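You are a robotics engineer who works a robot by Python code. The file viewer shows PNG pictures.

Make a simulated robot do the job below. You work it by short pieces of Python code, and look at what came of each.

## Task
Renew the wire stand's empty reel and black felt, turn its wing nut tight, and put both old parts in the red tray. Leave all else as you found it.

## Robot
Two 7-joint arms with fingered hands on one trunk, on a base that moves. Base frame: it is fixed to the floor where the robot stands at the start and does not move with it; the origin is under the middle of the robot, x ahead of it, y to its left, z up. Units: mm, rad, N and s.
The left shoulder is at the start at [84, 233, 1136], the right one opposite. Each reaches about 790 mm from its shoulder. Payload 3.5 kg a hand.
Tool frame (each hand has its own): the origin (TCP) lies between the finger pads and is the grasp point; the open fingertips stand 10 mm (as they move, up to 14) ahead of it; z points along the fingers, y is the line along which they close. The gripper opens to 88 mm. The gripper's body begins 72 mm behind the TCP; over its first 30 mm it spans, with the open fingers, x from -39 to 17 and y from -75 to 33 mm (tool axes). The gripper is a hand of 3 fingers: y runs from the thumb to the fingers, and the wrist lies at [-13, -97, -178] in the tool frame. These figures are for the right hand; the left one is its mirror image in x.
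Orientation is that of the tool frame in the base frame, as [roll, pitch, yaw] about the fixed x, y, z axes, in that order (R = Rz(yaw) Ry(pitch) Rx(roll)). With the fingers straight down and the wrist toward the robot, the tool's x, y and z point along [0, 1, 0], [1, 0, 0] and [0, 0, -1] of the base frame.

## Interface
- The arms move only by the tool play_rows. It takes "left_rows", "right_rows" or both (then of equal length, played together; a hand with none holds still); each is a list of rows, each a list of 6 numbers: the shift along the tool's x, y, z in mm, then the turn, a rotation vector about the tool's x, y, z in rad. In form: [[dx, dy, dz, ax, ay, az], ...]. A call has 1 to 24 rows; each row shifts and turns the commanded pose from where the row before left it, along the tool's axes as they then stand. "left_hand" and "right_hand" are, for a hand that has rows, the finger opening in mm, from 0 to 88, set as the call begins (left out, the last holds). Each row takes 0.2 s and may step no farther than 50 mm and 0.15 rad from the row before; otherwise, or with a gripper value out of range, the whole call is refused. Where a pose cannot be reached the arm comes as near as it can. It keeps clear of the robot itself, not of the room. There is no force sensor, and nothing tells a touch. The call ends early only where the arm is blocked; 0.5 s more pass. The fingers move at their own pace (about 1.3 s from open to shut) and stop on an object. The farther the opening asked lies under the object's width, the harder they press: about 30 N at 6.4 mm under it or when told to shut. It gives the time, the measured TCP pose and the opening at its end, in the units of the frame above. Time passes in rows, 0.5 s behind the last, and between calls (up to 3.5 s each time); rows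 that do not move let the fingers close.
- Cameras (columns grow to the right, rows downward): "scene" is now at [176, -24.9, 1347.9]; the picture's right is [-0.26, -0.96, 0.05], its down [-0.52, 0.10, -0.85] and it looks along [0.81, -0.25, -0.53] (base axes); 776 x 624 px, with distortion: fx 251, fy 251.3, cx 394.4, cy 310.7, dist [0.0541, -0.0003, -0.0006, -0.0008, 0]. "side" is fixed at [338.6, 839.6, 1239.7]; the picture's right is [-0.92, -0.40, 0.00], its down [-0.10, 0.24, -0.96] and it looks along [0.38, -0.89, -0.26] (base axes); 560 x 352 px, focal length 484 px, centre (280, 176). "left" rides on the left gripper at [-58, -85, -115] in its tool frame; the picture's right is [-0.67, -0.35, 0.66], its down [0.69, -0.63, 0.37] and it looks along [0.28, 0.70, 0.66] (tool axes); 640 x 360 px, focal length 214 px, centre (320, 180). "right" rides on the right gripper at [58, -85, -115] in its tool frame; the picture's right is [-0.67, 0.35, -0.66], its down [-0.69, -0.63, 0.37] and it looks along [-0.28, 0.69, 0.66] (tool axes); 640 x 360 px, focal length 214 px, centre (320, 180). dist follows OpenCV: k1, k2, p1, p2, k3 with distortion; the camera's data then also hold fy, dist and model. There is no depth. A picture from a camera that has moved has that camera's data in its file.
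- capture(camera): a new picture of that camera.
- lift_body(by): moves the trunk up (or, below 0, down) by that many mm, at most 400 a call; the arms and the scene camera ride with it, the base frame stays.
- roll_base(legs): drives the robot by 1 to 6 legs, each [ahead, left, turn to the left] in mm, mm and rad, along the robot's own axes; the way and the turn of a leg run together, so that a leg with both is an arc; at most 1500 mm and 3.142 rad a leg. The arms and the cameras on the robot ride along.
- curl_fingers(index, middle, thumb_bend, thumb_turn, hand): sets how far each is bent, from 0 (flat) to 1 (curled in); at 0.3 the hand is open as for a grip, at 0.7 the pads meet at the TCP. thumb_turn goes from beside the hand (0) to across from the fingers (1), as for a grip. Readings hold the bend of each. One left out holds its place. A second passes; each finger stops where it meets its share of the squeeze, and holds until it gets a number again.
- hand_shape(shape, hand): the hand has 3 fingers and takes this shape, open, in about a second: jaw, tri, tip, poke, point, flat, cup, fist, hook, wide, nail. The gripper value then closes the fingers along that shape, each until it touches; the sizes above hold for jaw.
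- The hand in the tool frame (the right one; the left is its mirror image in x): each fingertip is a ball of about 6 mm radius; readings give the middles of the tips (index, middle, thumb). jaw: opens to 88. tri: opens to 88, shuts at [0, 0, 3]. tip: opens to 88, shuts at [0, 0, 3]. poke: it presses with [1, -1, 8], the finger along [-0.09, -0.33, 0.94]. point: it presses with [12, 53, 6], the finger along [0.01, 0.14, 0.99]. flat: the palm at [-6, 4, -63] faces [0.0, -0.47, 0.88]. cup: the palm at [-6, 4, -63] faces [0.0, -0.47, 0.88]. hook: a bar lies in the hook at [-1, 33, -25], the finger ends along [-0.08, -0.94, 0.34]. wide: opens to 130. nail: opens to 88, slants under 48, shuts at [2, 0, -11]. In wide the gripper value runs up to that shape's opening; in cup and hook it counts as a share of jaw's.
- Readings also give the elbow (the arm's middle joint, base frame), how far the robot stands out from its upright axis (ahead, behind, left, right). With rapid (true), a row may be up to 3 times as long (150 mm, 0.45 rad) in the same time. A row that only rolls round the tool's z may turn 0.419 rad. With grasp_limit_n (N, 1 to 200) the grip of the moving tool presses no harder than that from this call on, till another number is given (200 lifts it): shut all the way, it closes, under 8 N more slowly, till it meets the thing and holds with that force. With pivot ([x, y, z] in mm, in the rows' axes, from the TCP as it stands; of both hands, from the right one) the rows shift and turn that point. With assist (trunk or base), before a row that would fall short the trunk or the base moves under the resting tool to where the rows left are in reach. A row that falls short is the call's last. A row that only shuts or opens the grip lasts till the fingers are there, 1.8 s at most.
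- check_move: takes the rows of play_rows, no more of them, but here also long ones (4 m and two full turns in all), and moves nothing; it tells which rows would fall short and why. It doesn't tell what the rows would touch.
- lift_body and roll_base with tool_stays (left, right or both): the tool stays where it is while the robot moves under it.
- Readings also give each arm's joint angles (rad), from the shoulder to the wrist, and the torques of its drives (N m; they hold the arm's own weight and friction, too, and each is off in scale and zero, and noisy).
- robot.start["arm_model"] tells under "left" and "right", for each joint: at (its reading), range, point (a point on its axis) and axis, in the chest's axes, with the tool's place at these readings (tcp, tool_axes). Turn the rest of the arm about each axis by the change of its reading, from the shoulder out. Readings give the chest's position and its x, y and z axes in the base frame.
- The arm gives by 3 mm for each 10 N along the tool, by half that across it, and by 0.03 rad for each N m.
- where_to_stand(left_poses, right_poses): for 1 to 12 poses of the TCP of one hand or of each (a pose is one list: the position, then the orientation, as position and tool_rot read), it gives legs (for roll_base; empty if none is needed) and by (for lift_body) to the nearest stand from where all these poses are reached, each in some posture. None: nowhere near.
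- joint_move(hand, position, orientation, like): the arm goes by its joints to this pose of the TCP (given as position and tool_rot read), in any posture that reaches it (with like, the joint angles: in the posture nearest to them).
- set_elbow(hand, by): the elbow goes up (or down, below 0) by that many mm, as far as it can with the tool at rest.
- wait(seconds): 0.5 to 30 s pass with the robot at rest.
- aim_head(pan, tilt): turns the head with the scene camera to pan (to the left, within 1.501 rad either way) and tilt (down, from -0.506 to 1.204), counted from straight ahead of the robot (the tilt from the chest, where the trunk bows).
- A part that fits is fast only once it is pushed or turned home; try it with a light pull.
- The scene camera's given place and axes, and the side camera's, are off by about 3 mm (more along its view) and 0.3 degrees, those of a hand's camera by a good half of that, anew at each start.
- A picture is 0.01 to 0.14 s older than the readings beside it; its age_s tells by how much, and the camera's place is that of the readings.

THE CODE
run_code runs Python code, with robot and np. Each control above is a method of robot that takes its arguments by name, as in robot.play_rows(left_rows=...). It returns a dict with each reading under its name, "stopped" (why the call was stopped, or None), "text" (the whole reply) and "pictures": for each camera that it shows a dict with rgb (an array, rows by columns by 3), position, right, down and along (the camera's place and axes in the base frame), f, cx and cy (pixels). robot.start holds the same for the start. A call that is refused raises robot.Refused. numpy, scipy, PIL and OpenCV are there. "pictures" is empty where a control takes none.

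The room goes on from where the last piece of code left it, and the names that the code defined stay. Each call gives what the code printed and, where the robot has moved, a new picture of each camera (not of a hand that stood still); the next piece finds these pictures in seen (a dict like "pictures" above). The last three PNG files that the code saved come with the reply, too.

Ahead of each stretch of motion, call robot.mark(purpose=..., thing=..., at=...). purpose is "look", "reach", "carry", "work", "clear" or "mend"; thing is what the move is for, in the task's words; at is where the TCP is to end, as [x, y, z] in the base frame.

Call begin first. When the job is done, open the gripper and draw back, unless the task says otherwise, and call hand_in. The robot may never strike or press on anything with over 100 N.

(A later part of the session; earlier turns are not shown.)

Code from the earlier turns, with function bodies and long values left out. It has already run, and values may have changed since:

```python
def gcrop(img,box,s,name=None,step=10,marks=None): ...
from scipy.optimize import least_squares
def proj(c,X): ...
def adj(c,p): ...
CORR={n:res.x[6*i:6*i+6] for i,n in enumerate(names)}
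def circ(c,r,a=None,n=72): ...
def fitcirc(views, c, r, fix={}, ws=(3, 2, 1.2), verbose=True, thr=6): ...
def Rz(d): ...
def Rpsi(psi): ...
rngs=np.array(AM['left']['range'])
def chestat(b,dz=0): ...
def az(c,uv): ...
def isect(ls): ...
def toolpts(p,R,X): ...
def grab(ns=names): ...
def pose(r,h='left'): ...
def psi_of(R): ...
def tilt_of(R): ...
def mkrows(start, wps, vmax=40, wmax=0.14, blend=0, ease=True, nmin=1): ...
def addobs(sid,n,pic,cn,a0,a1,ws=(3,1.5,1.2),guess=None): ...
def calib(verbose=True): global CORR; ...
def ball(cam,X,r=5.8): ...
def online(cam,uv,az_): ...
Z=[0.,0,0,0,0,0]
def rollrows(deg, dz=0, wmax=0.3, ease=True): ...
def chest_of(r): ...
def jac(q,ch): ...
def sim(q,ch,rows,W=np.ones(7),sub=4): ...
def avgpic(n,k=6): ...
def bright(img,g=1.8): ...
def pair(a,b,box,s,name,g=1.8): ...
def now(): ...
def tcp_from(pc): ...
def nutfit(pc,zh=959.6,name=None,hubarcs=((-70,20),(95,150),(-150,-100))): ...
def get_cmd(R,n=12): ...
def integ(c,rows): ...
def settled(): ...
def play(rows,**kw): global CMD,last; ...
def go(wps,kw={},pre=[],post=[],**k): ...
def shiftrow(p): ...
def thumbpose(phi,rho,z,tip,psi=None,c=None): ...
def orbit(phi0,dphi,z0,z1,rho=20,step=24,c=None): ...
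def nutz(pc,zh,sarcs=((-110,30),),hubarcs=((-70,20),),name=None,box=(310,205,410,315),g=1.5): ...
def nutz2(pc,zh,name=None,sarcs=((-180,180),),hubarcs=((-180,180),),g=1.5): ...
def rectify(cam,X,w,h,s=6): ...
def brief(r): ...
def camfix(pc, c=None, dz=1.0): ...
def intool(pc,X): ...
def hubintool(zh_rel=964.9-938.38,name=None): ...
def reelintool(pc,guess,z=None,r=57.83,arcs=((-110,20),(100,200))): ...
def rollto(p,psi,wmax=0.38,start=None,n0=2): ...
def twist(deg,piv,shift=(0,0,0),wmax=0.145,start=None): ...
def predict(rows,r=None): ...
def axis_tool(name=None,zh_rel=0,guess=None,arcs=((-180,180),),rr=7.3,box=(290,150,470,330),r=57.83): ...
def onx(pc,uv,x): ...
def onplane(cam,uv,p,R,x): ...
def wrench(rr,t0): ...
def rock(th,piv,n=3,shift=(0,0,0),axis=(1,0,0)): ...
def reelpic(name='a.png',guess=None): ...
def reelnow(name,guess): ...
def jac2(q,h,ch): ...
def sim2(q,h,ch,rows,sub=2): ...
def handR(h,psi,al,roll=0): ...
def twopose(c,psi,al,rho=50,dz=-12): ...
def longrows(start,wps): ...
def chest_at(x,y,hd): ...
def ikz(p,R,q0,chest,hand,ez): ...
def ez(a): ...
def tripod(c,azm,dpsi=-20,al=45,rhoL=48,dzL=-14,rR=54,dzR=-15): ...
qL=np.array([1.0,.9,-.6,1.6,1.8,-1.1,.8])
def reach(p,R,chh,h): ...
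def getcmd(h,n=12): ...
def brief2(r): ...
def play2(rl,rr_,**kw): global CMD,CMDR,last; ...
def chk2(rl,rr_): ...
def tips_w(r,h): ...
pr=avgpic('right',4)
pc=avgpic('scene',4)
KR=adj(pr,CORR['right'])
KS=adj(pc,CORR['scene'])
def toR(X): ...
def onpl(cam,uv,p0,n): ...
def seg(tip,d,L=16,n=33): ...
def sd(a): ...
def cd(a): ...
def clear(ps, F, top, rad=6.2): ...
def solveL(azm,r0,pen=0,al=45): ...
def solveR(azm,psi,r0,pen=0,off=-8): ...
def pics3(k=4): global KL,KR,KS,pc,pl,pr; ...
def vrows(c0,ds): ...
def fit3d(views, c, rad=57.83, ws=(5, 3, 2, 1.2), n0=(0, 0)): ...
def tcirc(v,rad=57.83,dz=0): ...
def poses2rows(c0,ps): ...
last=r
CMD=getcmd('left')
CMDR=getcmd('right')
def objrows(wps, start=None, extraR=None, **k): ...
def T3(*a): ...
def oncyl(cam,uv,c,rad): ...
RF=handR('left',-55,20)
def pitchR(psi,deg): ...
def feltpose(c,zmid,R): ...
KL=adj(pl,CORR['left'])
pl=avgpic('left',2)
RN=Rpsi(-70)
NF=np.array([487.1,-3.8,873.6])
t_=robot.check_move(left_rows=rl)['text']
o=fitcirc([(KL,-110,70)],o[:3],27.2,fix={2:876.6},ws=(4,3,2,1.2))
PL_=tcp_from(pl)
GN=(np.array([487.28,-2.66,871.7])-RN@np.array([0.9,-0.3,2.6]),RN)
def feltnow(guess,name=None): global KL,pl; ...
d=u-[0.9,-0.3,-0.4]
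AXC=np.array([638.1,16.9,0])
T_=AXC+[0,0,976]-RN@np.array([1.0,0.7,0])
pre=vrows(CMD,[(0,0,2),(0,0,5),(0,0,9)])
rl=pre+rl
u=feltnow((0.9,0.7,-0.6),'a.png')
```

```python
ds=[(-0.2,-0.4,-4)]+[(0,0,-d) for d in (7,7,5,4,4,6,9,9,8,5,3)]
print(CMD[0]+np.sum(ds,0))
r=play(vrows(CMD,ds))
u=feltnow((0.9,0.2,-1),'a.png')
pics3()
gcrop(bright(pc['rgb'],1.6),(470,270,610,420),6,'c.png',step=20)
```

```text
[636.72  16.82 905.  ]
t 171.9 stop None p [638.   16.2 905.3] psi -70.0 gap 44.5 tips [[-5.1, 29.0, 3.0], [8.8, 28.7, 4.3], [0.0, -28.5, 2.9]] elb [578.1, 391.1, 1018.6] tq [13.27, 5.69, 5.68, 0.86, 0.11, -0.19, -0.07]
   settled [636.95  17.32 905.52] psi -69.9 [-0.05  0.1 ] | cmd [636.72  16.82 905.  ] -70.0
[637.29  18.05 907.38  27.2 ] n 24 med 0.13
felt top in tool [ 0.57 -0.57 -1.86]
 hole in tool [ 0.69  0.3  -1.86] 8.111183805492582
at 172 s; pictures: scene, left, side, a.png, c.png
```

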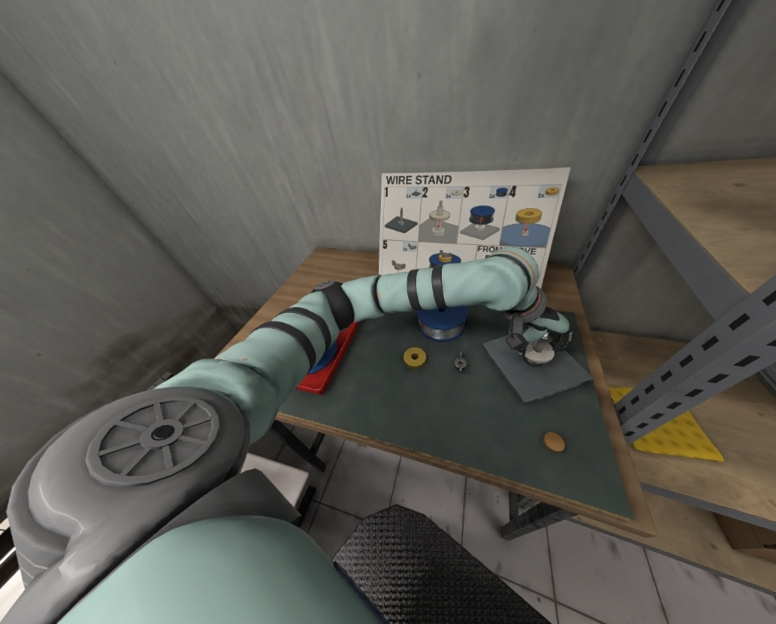

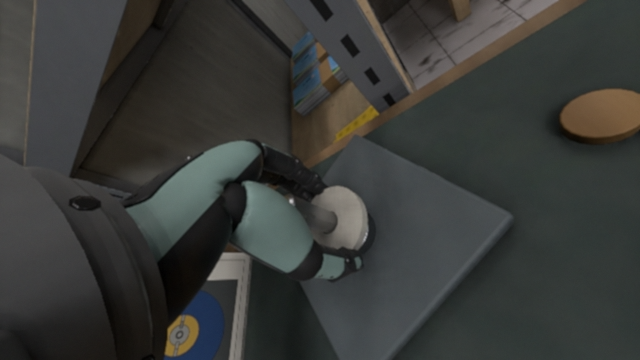

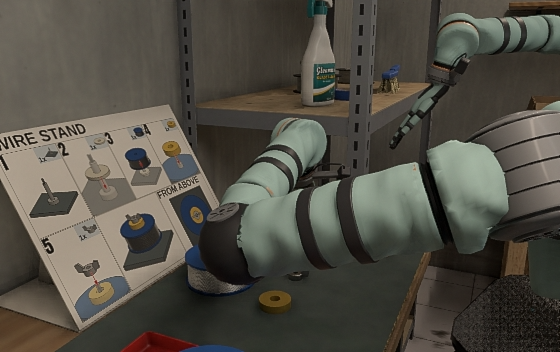

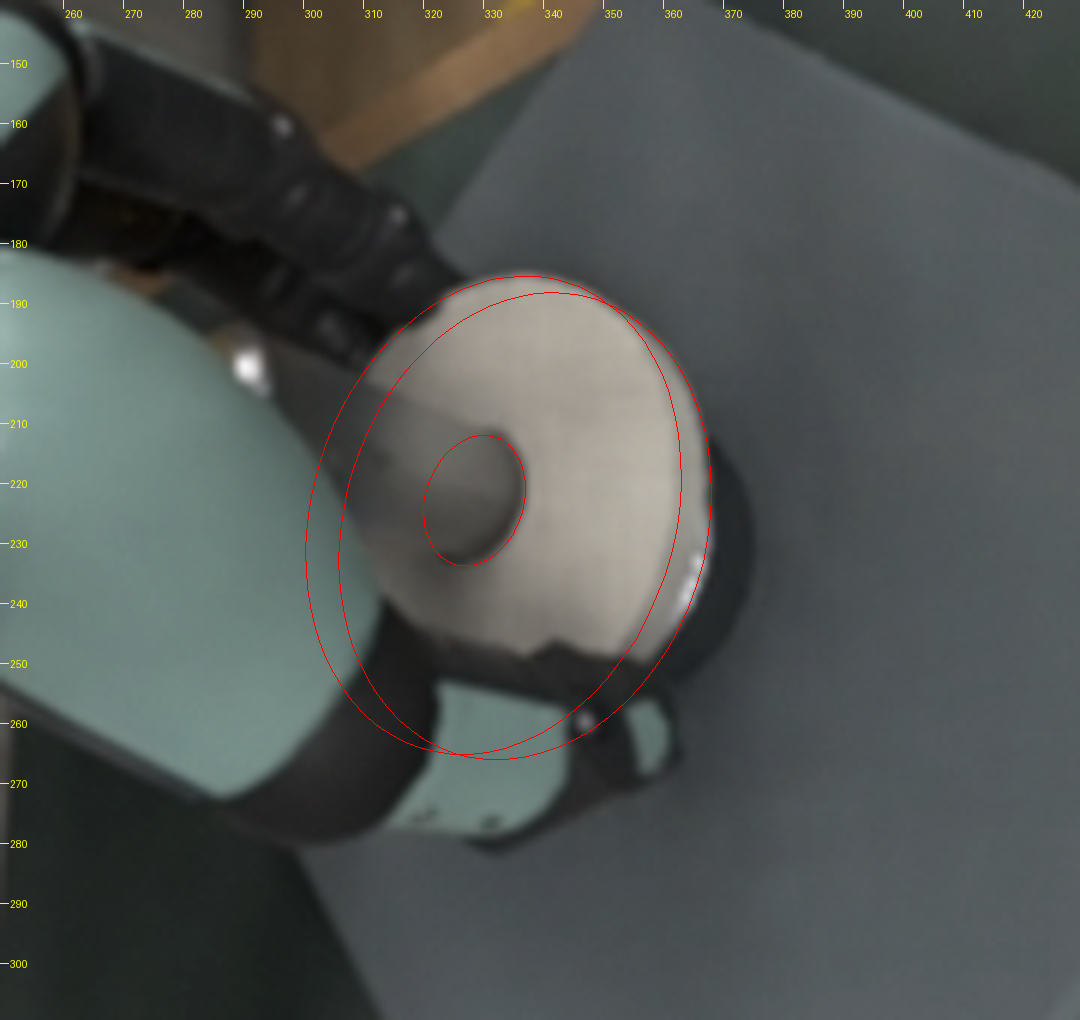

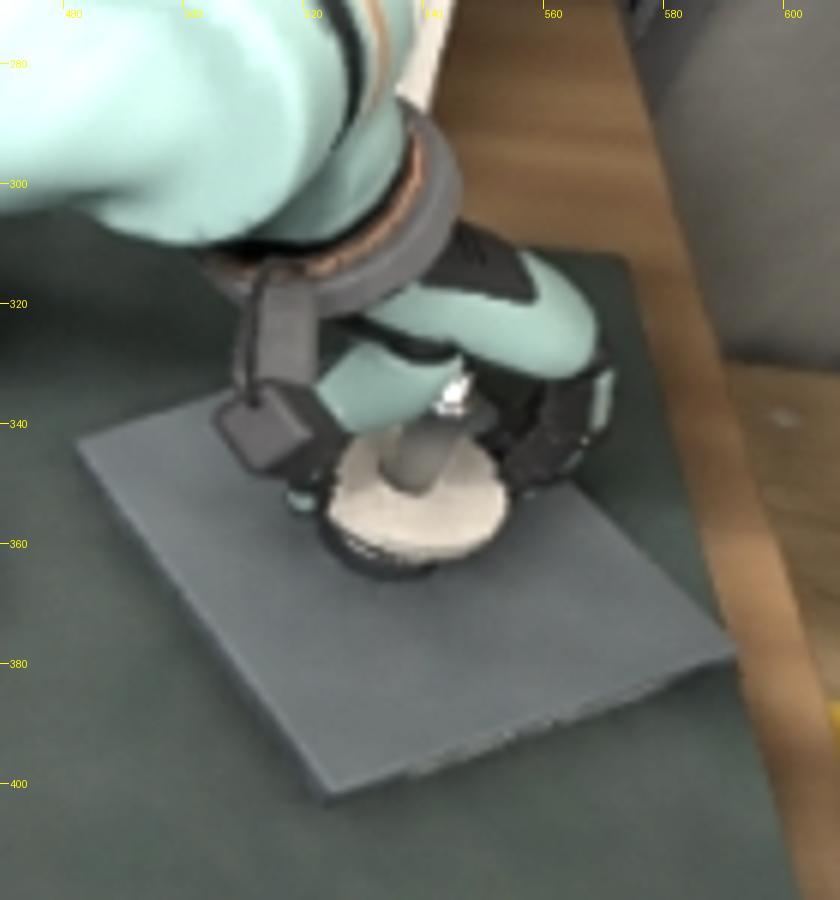

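```python
robot.mark(purpose='clear',thing='new felt',at=[637.,17.,985.])
r=go([(CMD[0]+[0,0,80],RN)],pre=[Z,Z,Z],kw=dict(left_hand=68,grasp_limit_n=200),vmax=25)
pics3()
o=fitcirc([(KL,-110,70),(KS,-100,100)],np.array([639,16,892.5]),27.2,fix={3:27.2},ws=(4,3,2,1.2))
o=fitcirc([(KL,-110,70)],np.array([639,16,892.5]),27.2,fix={3:27.2},ws=(4,3,2,1.2))
fr=fitcirc([(KS,-170,170)],np.array([712.7,205.8,908.2]),57.83,fix={3:57.83,2:908.2},ws=(3,2,1.2))
gcrop(bright(pl['rgb'],1.5),(280,160,480,320),5,'a.png',step=20,marks=[proj(KL,circ(o,27.2)),proj(KL,circ(o[:3]-[0,0,6],27.2))])
gcrop(bright(pc['rgb'],1.6),(470,290,610,420),6,'c.png',step=20)
print(last['right_fingertips'])
FR={'idx':seg((9.3,80.5,-19.4),(0,sd(52),cd(52))),'mid':seg((-9.2,87,-13),(0,sd(42),cd(42)))}
FL={'idx':seg((-5,30.3,3.2),(0,-sd(50),cd(50))),'mid':seg((9,30.5,3.3),(0,-sd(55),cd(55))),'th':seg((0,-31,2.2),(0,sd(9),cd(9)),18)}
AZP=57
OL,v_=solveL(AZP,58.5);print(v_,clear(OL,FL,np.zeros(3)))
AZC=np.mean([clear(OL,FL,np.zeros(3))[k][3] for k in ('idx','th')]);print(AZC)
for dps in (-32,-26,-20):
  for off in (-10,-5):
    OR_,v_=solveR(AZC,AZC+dps,58.5,off=off);print(dps,off,clear(OR_,FR,np.zeros(3)))
```

```text
8 rows
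t 175.5 stop None p [636.5  17.5 984.1] psi -70.0 gap 70.1 tips [[-4.9, 38.8, 3.7], [9.6, 39.4, 3.9], [0.4, -41.1, 3.3]] elb [593.5, 383.7, 1074.8] tq [14.92, 4.45, 6.25, 0.32, 0.0, 0.12, 0.01]
   settled [636.68  15.97 984.93] psi -70.0 [-0.21  0.15] | cmd [636.72  16.82 985.  ] -70.0
[638.02  14.81 892.3   27.2 ] n 83 med 0.19
[638.13  14.64 892.17  27.2 ] n 43 med 0.08
[712.74 206.   908.2   57.83] n 77 med 0.11
[[8.9, 81.0, -19.4], [-9.1, 85.1, -11.9], [33.5, 47.1, -39.4]]
[ 53.33   3.79 -10.29   0.02] {'idx': array([-0.  , 58.5 , -9.66, 21.34]), 'mid': array([ 12.66,  66.73, -19.63,  26.27]), 'th': array([  0.  ,  58.5 , -11.18,  84.75])}
53.04379289725236
-32 -10 {'idx': array([   0.  ,   58.5 ,  -10.53, -136.96]), 'mid': array([   5.68,   62.55,  -16.93, -118.71])}
-32 -5 {'idx': array([   0.  ,   58.5 ,  -10.63, -131.96]), 'mid': array([   6.79,   64.12,  -17.03, -114.31])}
-26 -10 {'idx': array([   0.  ,   58.5 ,  -10.43, -136.96]), 'mid': array([   4.34,   60.6 ,  -16.83, -118.11])}
-26 -5 {'idx': array([   0.  ,   58.5 ,  -10.51, -131.96]), 'mid': array([   5.46,   62.23,  -16.91, -113.6 ])}
-20 -10 {'idx': array([   0.  ,   58.5 ,  -10.38, -136.96]), 'mid': array([   2.99,   58.6 ,  -16.78, -117.68])}
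-20 -5 {'idx': array([   0.  ,   58.5 ,  -10.42, -131.96]), 'mid': array([   4.12,   60.27,  -16.82, -113.03])}
at 176 s; pictures: scene, left, side, a.png, c.png
```

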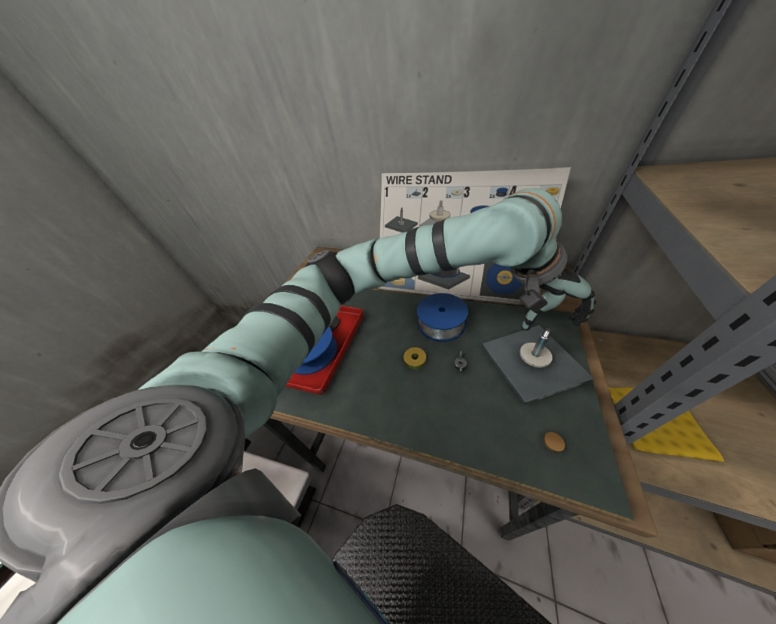

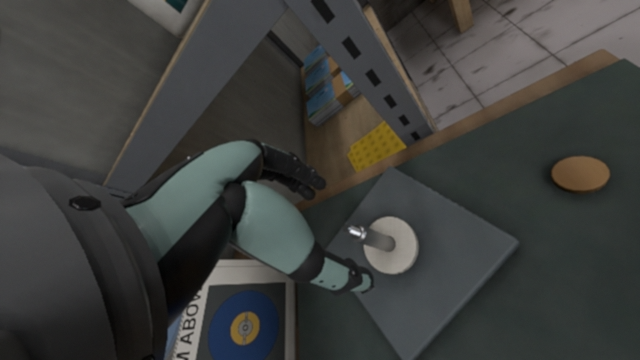

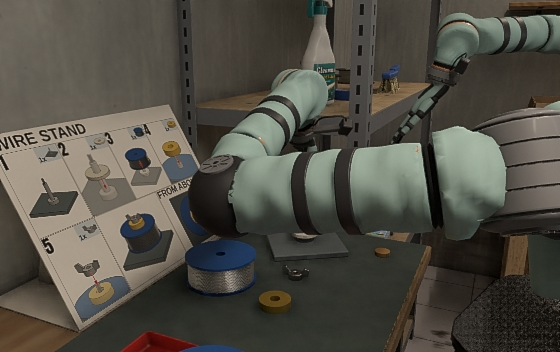

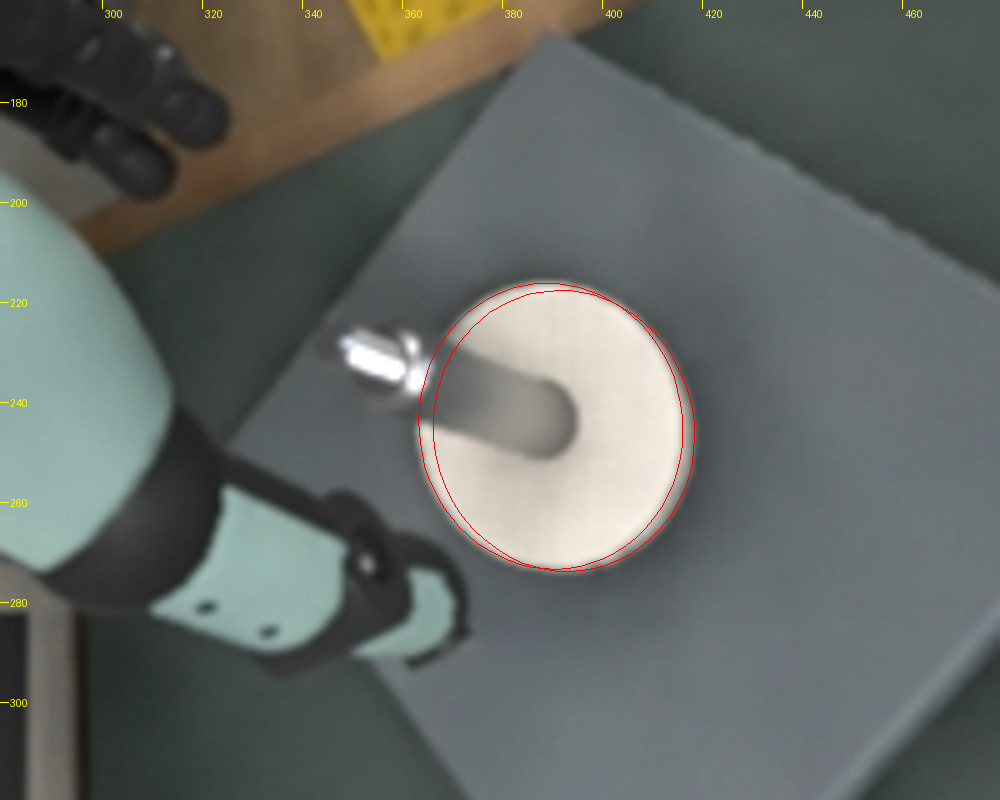

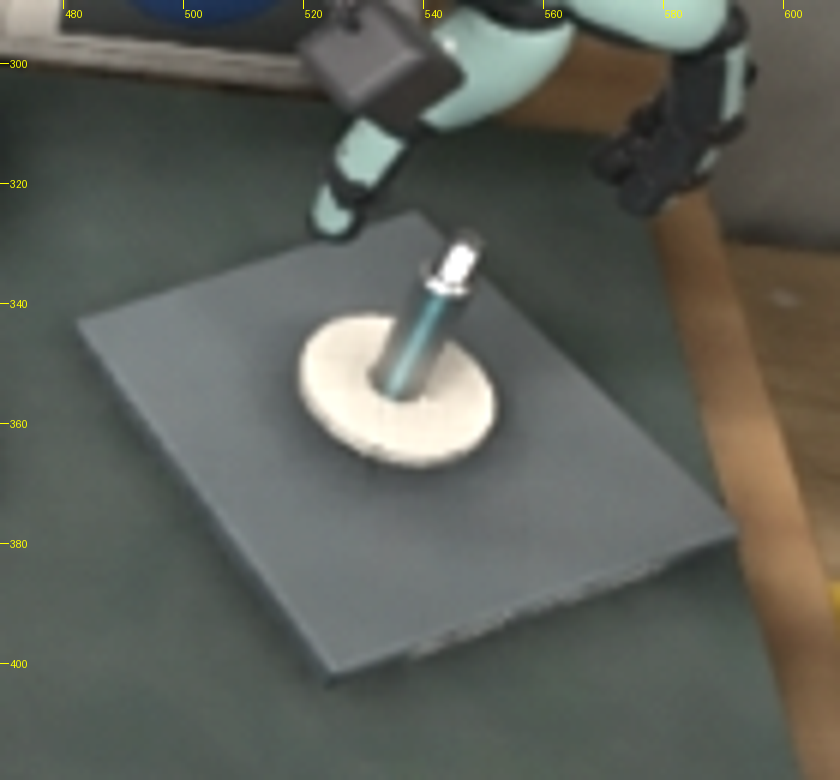

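```python
def solveR2(azm,pit,r0,off=-10):
    def mk(v):
        R=pitchR(azm+v[1],pit);return (r0*ez(azm+180+off)+[0,0,v[0]]-R@FR['idx'][0],R)
    def f(v):
        o=clear(mk(v),FR,np.zeros(3));return [o['idx'][0],o['mid'][1]-r0-1.5]
    s=least_squares(f,[-10,-20]);return mk(s.x),s.x
ch=chest_of(last)
for pit in (0,-12):
    OR_,v_=solveR2(AZC,pit,58.5);print('pitch',pit,v_,clear(OR_,FR,np.zeros(3)))
    for nm,c_,yaw in (('pick',(712.7,206,908.2),0),('up',(712.7,206,1025),0),('over',(638.5,15.5,1025),-8),('over',(638.5,15.5,1025),-16),('seat',(638.5,15.5,938),-8),('seat',(638.5,15.5,938),-16)):
        for h,O_,q0,z_ in (('right',OR_,np.array([1.5,.9,-1.1,2.0,-2.4,1.3,-2.4]),1130),('left',OL,qL,1040)):
            if h=='left' and pit: continue
            P_=(np.array(c_)+Rz(yaw)@O_[0],Rz(yaw)@O_[1]);q,e,el=ikz(*P_,q0,ch,h,z_)
            print('  ',nm,yaw,h,P_[0].round(),q,'err %.1f'%e,el.round(),'marg %.2f'%np.minimum(q-rngs[:,0],rngs[:,1]-q).min())
```

```text
pitch 0 [-10.41 -24.19] {'idx': array([   0.  ,   58.5 ,  -10.41, -136.96]), 'mid': array([   3.93,   60.  ,  -16.81, -117.96])}
   pick 0 right [604. 119. 878.] [ 1.69  0.51 -1.53  1.79 -2.48  1.07 -2.37] err 0.0 [ 425. -198. 1130.] marg 0.38
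   pick 0 left [745. 249. 898.] [ 0.73  1.22 -0.59  1.53  2.31 -0.96  0.33] err 0.0 [ 501.  572. 1040.] marg 0.56
   up 0 right [604. 119. 995.] [ 1.65  0.52 -1.11  1.82 -2.47  1.51 -2.75] err 0.0 [ 422. -204. 1130.] marg 0.26
   up 0 left [ 745.  249. 1015.] [ 0.77  1.16 -0.21  1.6   2.22 -1.38  0.76] err 0.0 [ 511.  561. 1040.] marg 0.64
   over -8 right [519. -55. 995.] [ 1.39  1.14 -0.93  2.3  -2.35  1.49 -2.75] err 0.0 [ 289. -347. 1130.] marg 0.21
   over -8 left [ 676.   53. 1015.] [ 1.11  0.89 -0.61  1.72  1.88 -1.19  1.06] err 0.0 [ 570.  459. 1040.] marg 0.79
   over -16 right [510. -38. 995.] [ 1.43  1.06 -0.96  2.36 -2.51  1.66 -2.57] err 0.0 [ 309. -334. 1130.] marg 0.15
   over -16 left [ 681.   48. 1015.] [ 1.15  0.82 -0.6   1.57  2.05 -1.29  0.87] err 0.0 [ 576.  437. 1040.] marg 0.81
   seat -8 right [519. -55. 908.] [ 1.43  1.15 -1.32  2.3  -2.52  1.18 -2.49] err 0.0 [ 289. -347. 1130.] marg 0.21
   seat -8 left [676.  53. 928.] [ 1.1   0.95 -0.9   1.68  1.85 -0.83  0.83] err 0.0 [ 564.  473. 1040.] marg 0.83
   seat -16 right [510. -38. 908.] [ 1.47  1.08 -1.35  2.36 -2.69  1.36 -2.3 ] err 0.0 [ 310. -334. 1130.] marg 0.15
   seat -16 left [681.  48. 928.] [ 1.14  0.89 -0.9   1.54  2.09 -0.95  0.58] err 0.0 [ 572.  453. 1040.] marg 0.77
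pitch -12 [ -9.62 -27.09] {'idx': array([  -0.  ,   58.5 ,   -9.62, -136.96]), 'mid': array([   3.86,   60.  ,  -14.53, -117.54])}
   pick 0 right [607. 125. 863.] [ 1.71  0.52 -1.68  1.89 -2.91  1.   -1.91] err 0.0 [ 424. -199. 1130.] marg -0.04
   up 0 right [607. 125. 980.] [ 1.65  0.59 -1.25  1.97 -2.69  1.32 -2.4 ] err 0.0 [ 414. -220. 1130.] marg 0.17
   over -8 right [522. -50. 980.] [ 1.35  1.21 -1.06  2.43 -2.62  1.26 -2.43] err 0.0 [ 268. -357. 1130.] marg 0.08
   over -16 right [514. -33. 980.] [ 1.42  1.11 -1.12  2.49 -2.82  1.53 -2.29] err 0.0 [ 298. -342. 1130.] marg 0.02
   seat -8 right [522. -50. 893.] [ 1.44  1.18 -1.51  2.39 -2.97  1.05 -2.09] err 0.0 [ 282. -350. 1130.] marg -0.10
   seat -16 right [514. -33. 893.] [ 1.5   1.07 -1.57  2.44 -3.12  1.34 -1.96] err 0.0 [ 312. -333. 1130.] marg -0.26
at 176 s; pictures: none, as the robot has not moved
```

```python
OR_,v_=solveR2(AZC,-4,58.5);print(v_,clear(OR_,FR,np.zeros(3)))
cF=np.array([712.7,206,908.2])
pL=(cF+OL[0]+11*ez(AZC)+[0,0,-2.5],OL[1]);pR=(cF+OR_[0]-11*ez(AZC)+[0,0,-2.5],OR_[1])
rl,e1=mkrows(CMD,[(np.array([700,150,990.]),handR('left',-50,22)),(pL[0]+6*ez(AZC)+[0,0,45],pL[1]),(pL[0],pL[1],2)],vmax=36,wmax=.11,blend=1.0)
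rr_,e2=mkrows(CMDR,[(np.array([480,-30,1010.]),pitchR(12,10)),(pR[0]-32*ez(AZC)+[0,0,35],pR[1]),(pR[0],pR[1],1.8)],vmax=36,wmax=.1,blend=1.0,nmin=len(rl)+1)
for rows,c0,F in ((rl,CMD,FL),(rr_,CMDR,FR)):
    print(np.array([min(x[0] for x in clear(integ(c0,rows[:i+1]),F,cF).values()) for i in range(len(rows))]))
chk2(rl,rr_)
robot.mark(purpose='reach',thing='full reel',at=[float(x) for x in (cF+OL[0]).round(0)])
r=play2(rl,rr_,left_hand=50)
pics3()
o=fitcirc([(KL,-95,95)],cF,57.83,fix={3:57.83},ws=(4,3,2,1.2))
oS=fitcirc([(KS,-170,170)],cF,57.83,fix={3:57.83,2:908.2},ws=(3,2,1.2))
PL_=tcp_from(pl);print('left act-cmd',PL_[0]-CMD[0],'reel in cmdL',CMD[0]+CMD[1]@intool(pl,o[:3]))
print(clear(PL_,FL,o[:3]));print(clear(pose(last,'right'),FR,o[:3]))
TR=tips_w(last,'right');TL=PL_[0]+np.array(last['left_fingertips'])@PL_[1].T
gcrop(bright(pl['rgb'],1.6),(280,110,600,330),4,'a.png',step=20,marks=[proj(KL,circ(o,57.83))]+[proj(KL,t) for t in np.r_[TR,TL]])
gcrop(bright(pr['rgb'],1.7),(250,0,430,180),6,'b.png',step=20,marks=[proj(KR,circ(o,57.83))]+[proj(KR,t) for t in np.r_[TR,TL]])
gcrop(bright(pc['rgb'],1.4),(380,250,520,390),7,'c.png',step=20,marks=[proj(KS,circ(oS,57.83))]+[proj(KS,t) for t in np.r_[TR,TL]])
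```

```text
[-10.09 -25.26] {'idx': array([   0.  ,   58.5 ,  -10.09, -136.96]), 'mid': array([   3.99,   60.  ,  -16.02, -117.82])}
[126.66 104.69  86.78  75.43  71.32  60.93  50.12  38.8   27.55  20.84  12.2    5.13   7.57]
[359.7  326.13 293.1  260.74 228.96 197.05 164.88 132.93 101.27  70.22  43.55  24.45  11.62   8.8 ]
14 rows every row is in reach
left fingertips at the last pose, as now bent (base frame): [[781.0, 231.0, 895.0], [787.0, 239.0, 885.0], [716.0, 278.0, 894.0]]
right fingertips at the last pose, as now bent (base frame): [[664.0, 157.0, 897.0], [676.0, 143.0, 889.0], [621.0, 163.0, 915.0]]
left elbow z [1074. 1070. 1068. 1067. 1065. 1060. 1051. 1043. 1035. 1025. 1017. 1008. 1003. 1003.] end [ 493.  561. 1003.] [ 0.63  1.09 -0.34  1.5   2.18 -1.16  0.44] marg [1.63 1.17 1.76 0.68 0.64 1.33 2.17]
right elbow z [1257. 1259. 1260. 1260. 1257. 1249. 1235. 1220. 1203. 1184. 1167. 1155. 1144. 1139.] end [ 420. -208. 1139.] [ 1.72  0.56 -1.61  1.89 -2.63  1.02 -2.17] marg [0.91 0.96 0.96 0.16 0.24 1.32 0.21]
t 179.5 stop None
  left p [752.4 256.9 894.8] cmd [751.53 257.45 895.41] rot err [0.01 0.21 0.04] gap 49.3 tips [[-5.2, 30.8, 2.7], [10.8, 30.2, 2.2], [0.5, -30.8, 2.5]] 
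     q [0.632, 1.079, -0.323, 1.503, 2.171, -1.178, 0.452] elb [492.4, 561.0, 997.2] tq [11.15, 10.61, 6.14, 1.37, 0.41, 0.21, -0.02]
  right p [597.  111.8 872.4] cmd [597.82 112.25 870.64] rot err [-0.16  0.06  0.13] gap 0.0 tips [[8.9, 81.0, -19.4], [-8.8, 86.0, -13.3], [33.5, 47.1, -39.4]] 
     q [1.702, 0.565, -1.587, 1.899, -2.632, 1.044, -2.196] elb [416.6, -213.5, 1134.9] tq [13.2, 3.8, 5.87, -0.35, -0.23, 0.02, -0.1]
[714.92 206.85 908.71  57.83] n 48 med 0.08
[712.9  205.98 908.2   57.83] n 81 med 0.11
left act-cmd [0.77 0.81 0.12] reel in cmdL [714.12 206.04 908.5 ]
{'idx': array([  6.94,  66.78, -12.61,  26.72]), 'mid': array([ 20.12,  75.41, -22.6 ,  30.51]), 'th': array([  8.64,  67.82, -13.99,  81.08])}
{'idx': array([  10.64,   72.35,  -11.53, -136.5 ]), 'mid': array([  14.99,   73.35,  -17.44, -120.93])}
at 179 s; pictures: scene, right, left, side, a.png, b.png, c.png
```

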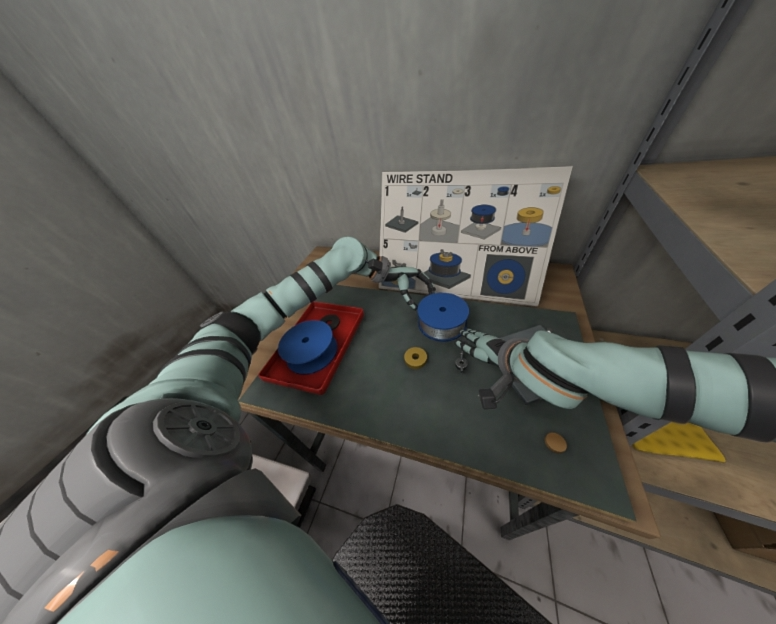

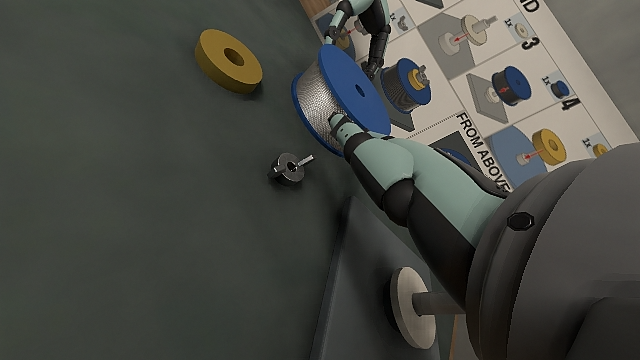

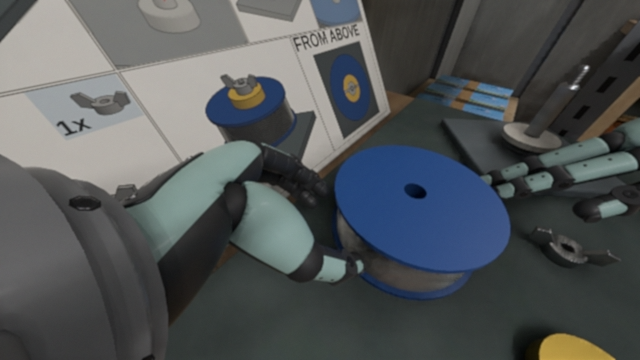

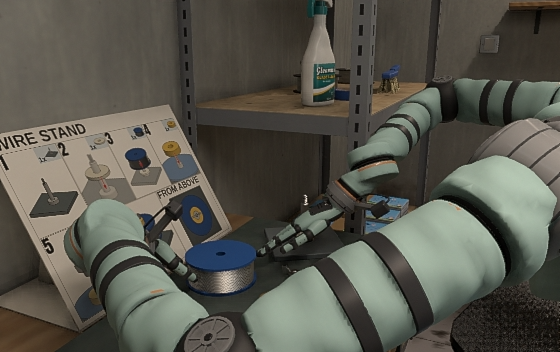

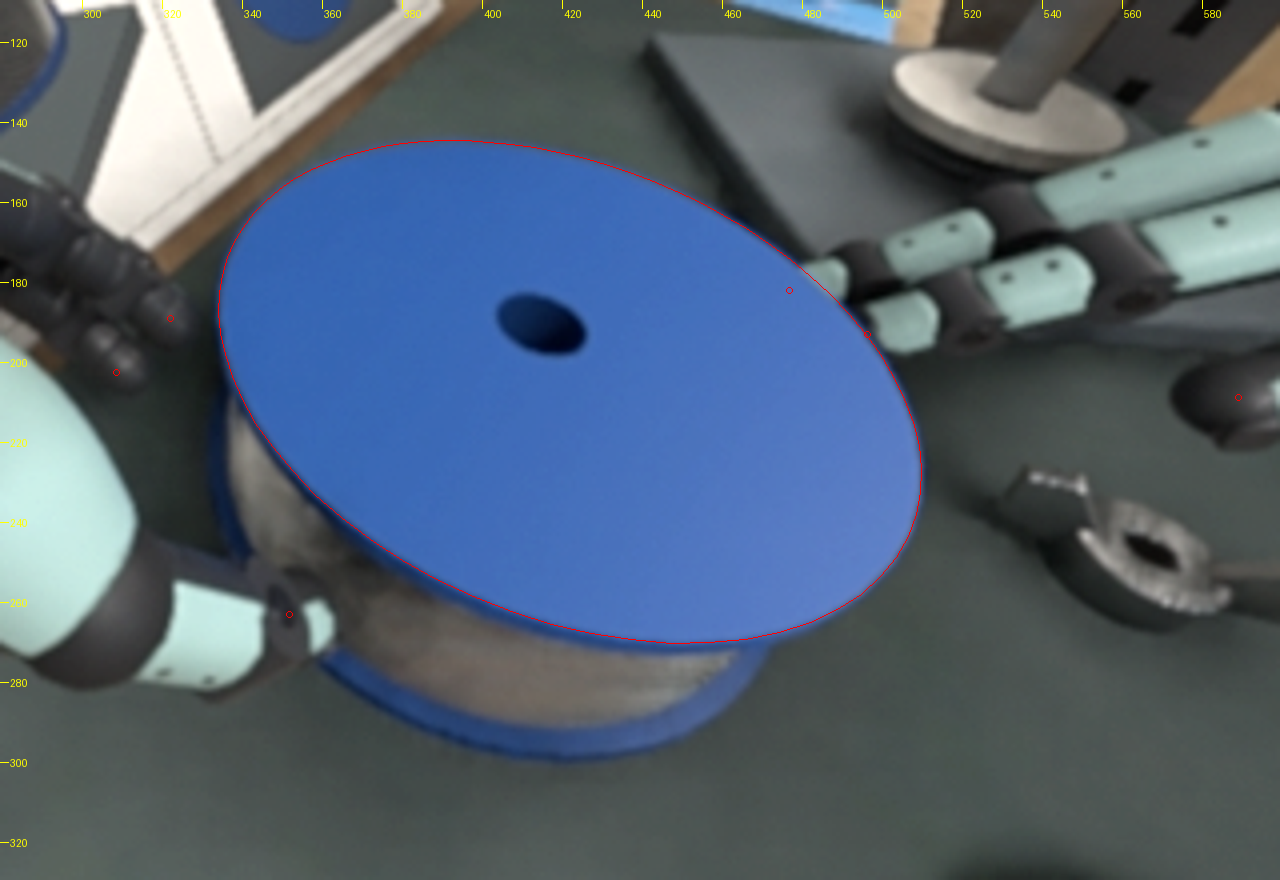

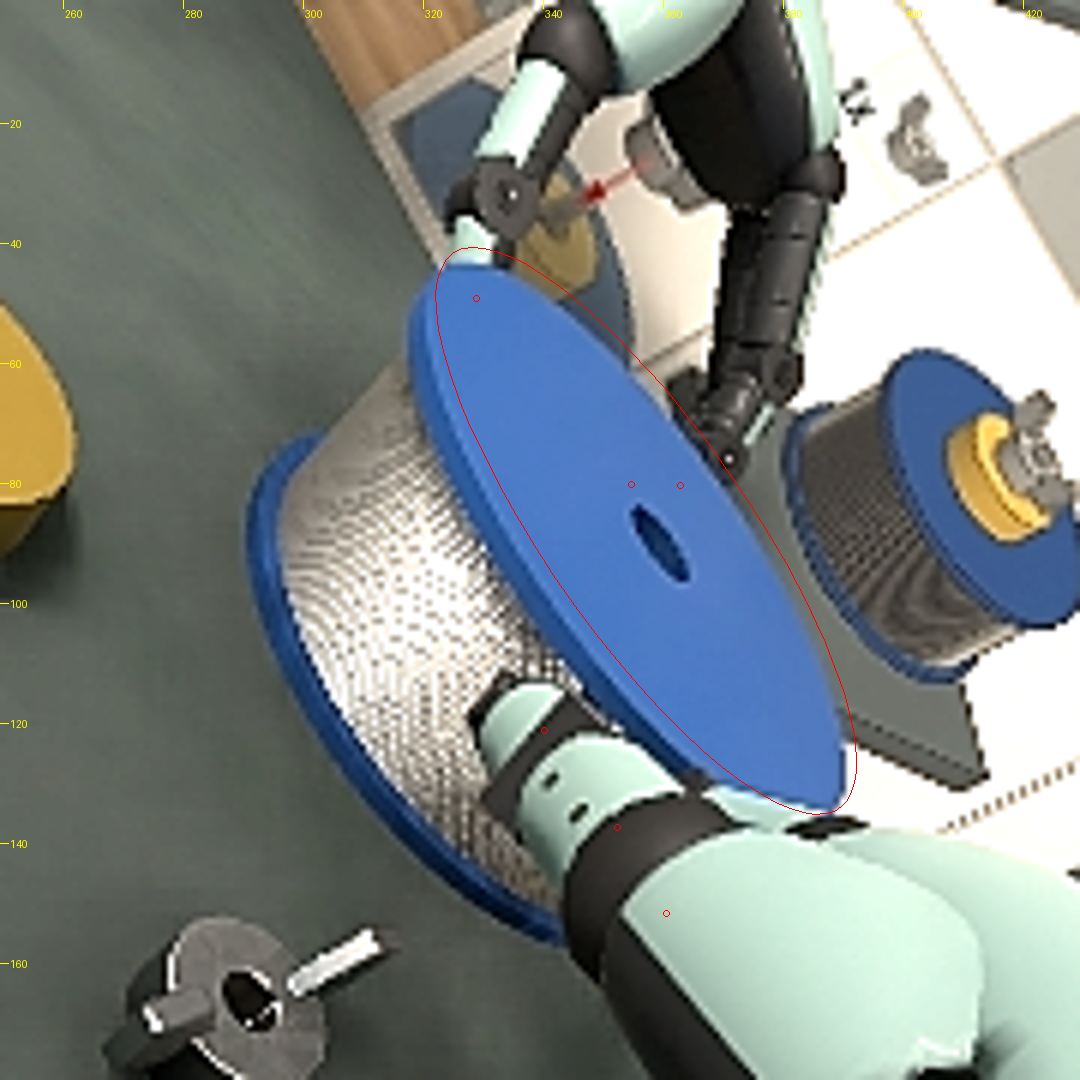

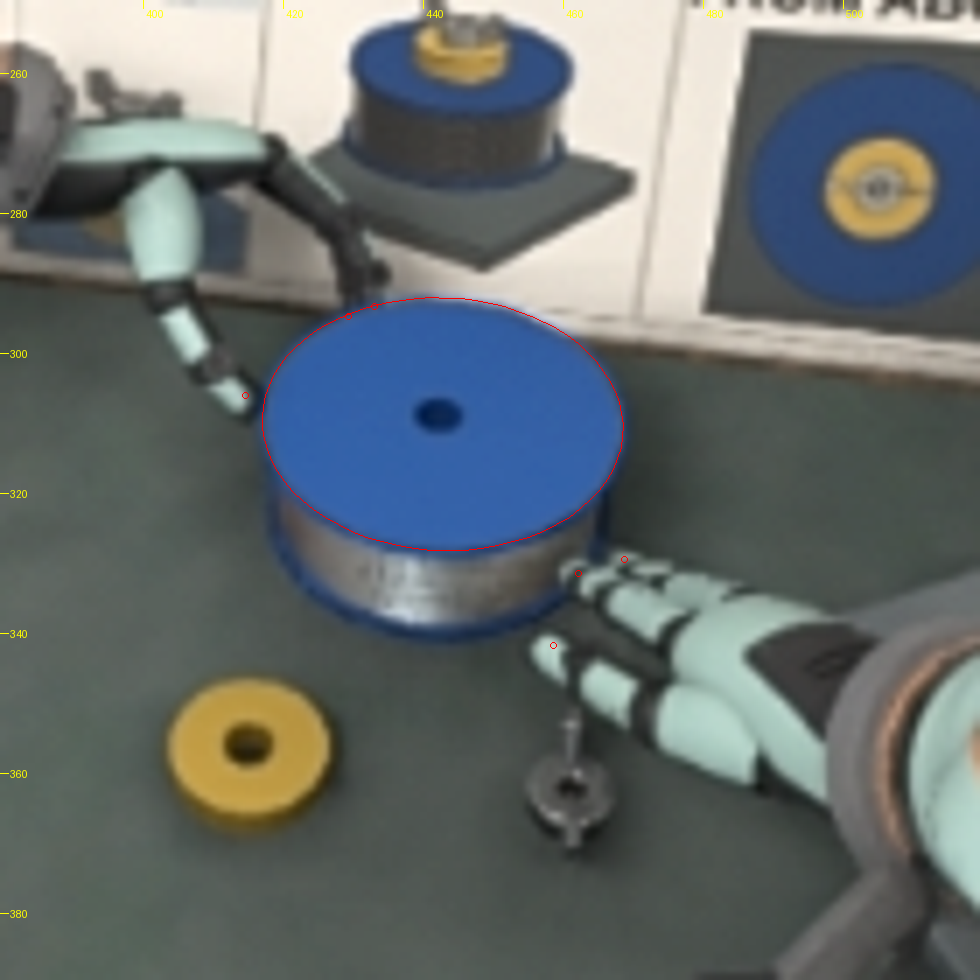

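```python
freeL=last['left_joint torques'];freeR=last['right_joint torques']
def wrench2(rr,h,t0):
    q=np.array(rr[h+'_joint angles']);J=jac2(q,h,chest_of(rr));J[:3]/=1000
    d=np.array(rr[h+'_joint torques'])-np.array(t0);sg=np.array([.5,.5,.35,.35,.1,.08,.04])
    A=np.vstack([J.T/sg[:,None],np.diag([.02,.02,.02,2,2,2])]);w=np.linalg.lstsq(A,np.r_[d/sg,np.zeros(6)],rcond=None)[0]
    return w
e=ez(AZC)
dl=[-4*e+[0,0,-.5],-3.5*e,-2*e,-1.2*e,-0.8*e];dr=[5*e+[0,0,-2],4.5*e,3*e,2*e,1.5*e]
robot.mark(purpose='reach',thing='full reel',at=[float(x) for x in (CMD[0]+np.sum(dl,0)).round(0)])
r=play2(vrows(CMD,dl),vrows(CMDR,dr))
def state(guess,name=True):
    global o,PL_
    pics3()
    o=fit3d([(KL,-100,100),(KS,-110,110)],np.array(guess,float))
    PL_=tcp_from(pl)
    for h,P_,t0 in (('left',PL_,freeL),('right',pose(last,'right'),freeR)):
        W=P_[0]+np.array(last[h+'_fingertips'])@P_[1].T-o[:3];print(h,'tips r',np.hypot(W[:,0],W[:,1]),'z',W[:,2],'force',wrench2(last,h,t0)[:3])
    if name:
        gcrop(bright(pl['rgb'],1.6),(280,110,600,330),4,'a.png',step=20,marks=[proj(KL,tcirc(o))])
        gcrop(bright(pr['rgb'],1.7),(230,0,430,200),5,'b.png',step=20)
        u=proj(KS,o[:3]).astype(int);gcrop(bright(pc['rgb'],1.4),(u[0]-65,u[1]-50,u[0]+85,u[1]+90),7,'c.png',step=20,marks=[proj(KS,tcirc(o))])
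state(cF)
```

```text
t 181.0 stop None
  left p [745.6 250.  896.3] cmd [744.62 248.26 894.91] rot err [-0.06  0.2   0.08] gap 49.6 tips [[-5.2, 31.2, 2.9], [10.8, 30.2, 2.2], [0.7, -32.2, 3.1]] 
     q [0.625, 1.079, -0.332, 1.539, 2.142, -1.152, 0.48] elb [490.0, 564.0, 997.2] tq [11.01, 9.52, 5.36, 2.9, 0.72, 0.25, 0.04]
  right p [607.8 123.6 870.9] cmd [607.44 125.04 868.64] rot err [ 0.18 -0.22 -0.1 ] gap 0.0 tips [[7.8, 77.7, -16.8], [-8.8, 85.2, -11.2], [33.5, 47.1, -39.4]] 
     q [1.705, 0.52, -1.583, 1.836, -2.62, 1.031, -2.201] elb [423.8, -197.0, 1128.6] tq [13.26, 2.73, 6.61, -0.78, -0.81, -0.58, -0.12]
c [716.01 207.06 907.54] tilt deg about x,y [-0.03  0.09] n 101 med 0.16
left tips r [56.89 66.24 59.  ] z [-11.71 -22.54 -14.54] force [-3.4  -3.13 -0.27]
right tips r [60.48 60.   91.1 ] z [-14.08 -19.13   6.2 ] force [ 3.41  3.9  -2.12]
at 181 s; pictures: scene, right, left, side, a.png, b.png, c.png
```

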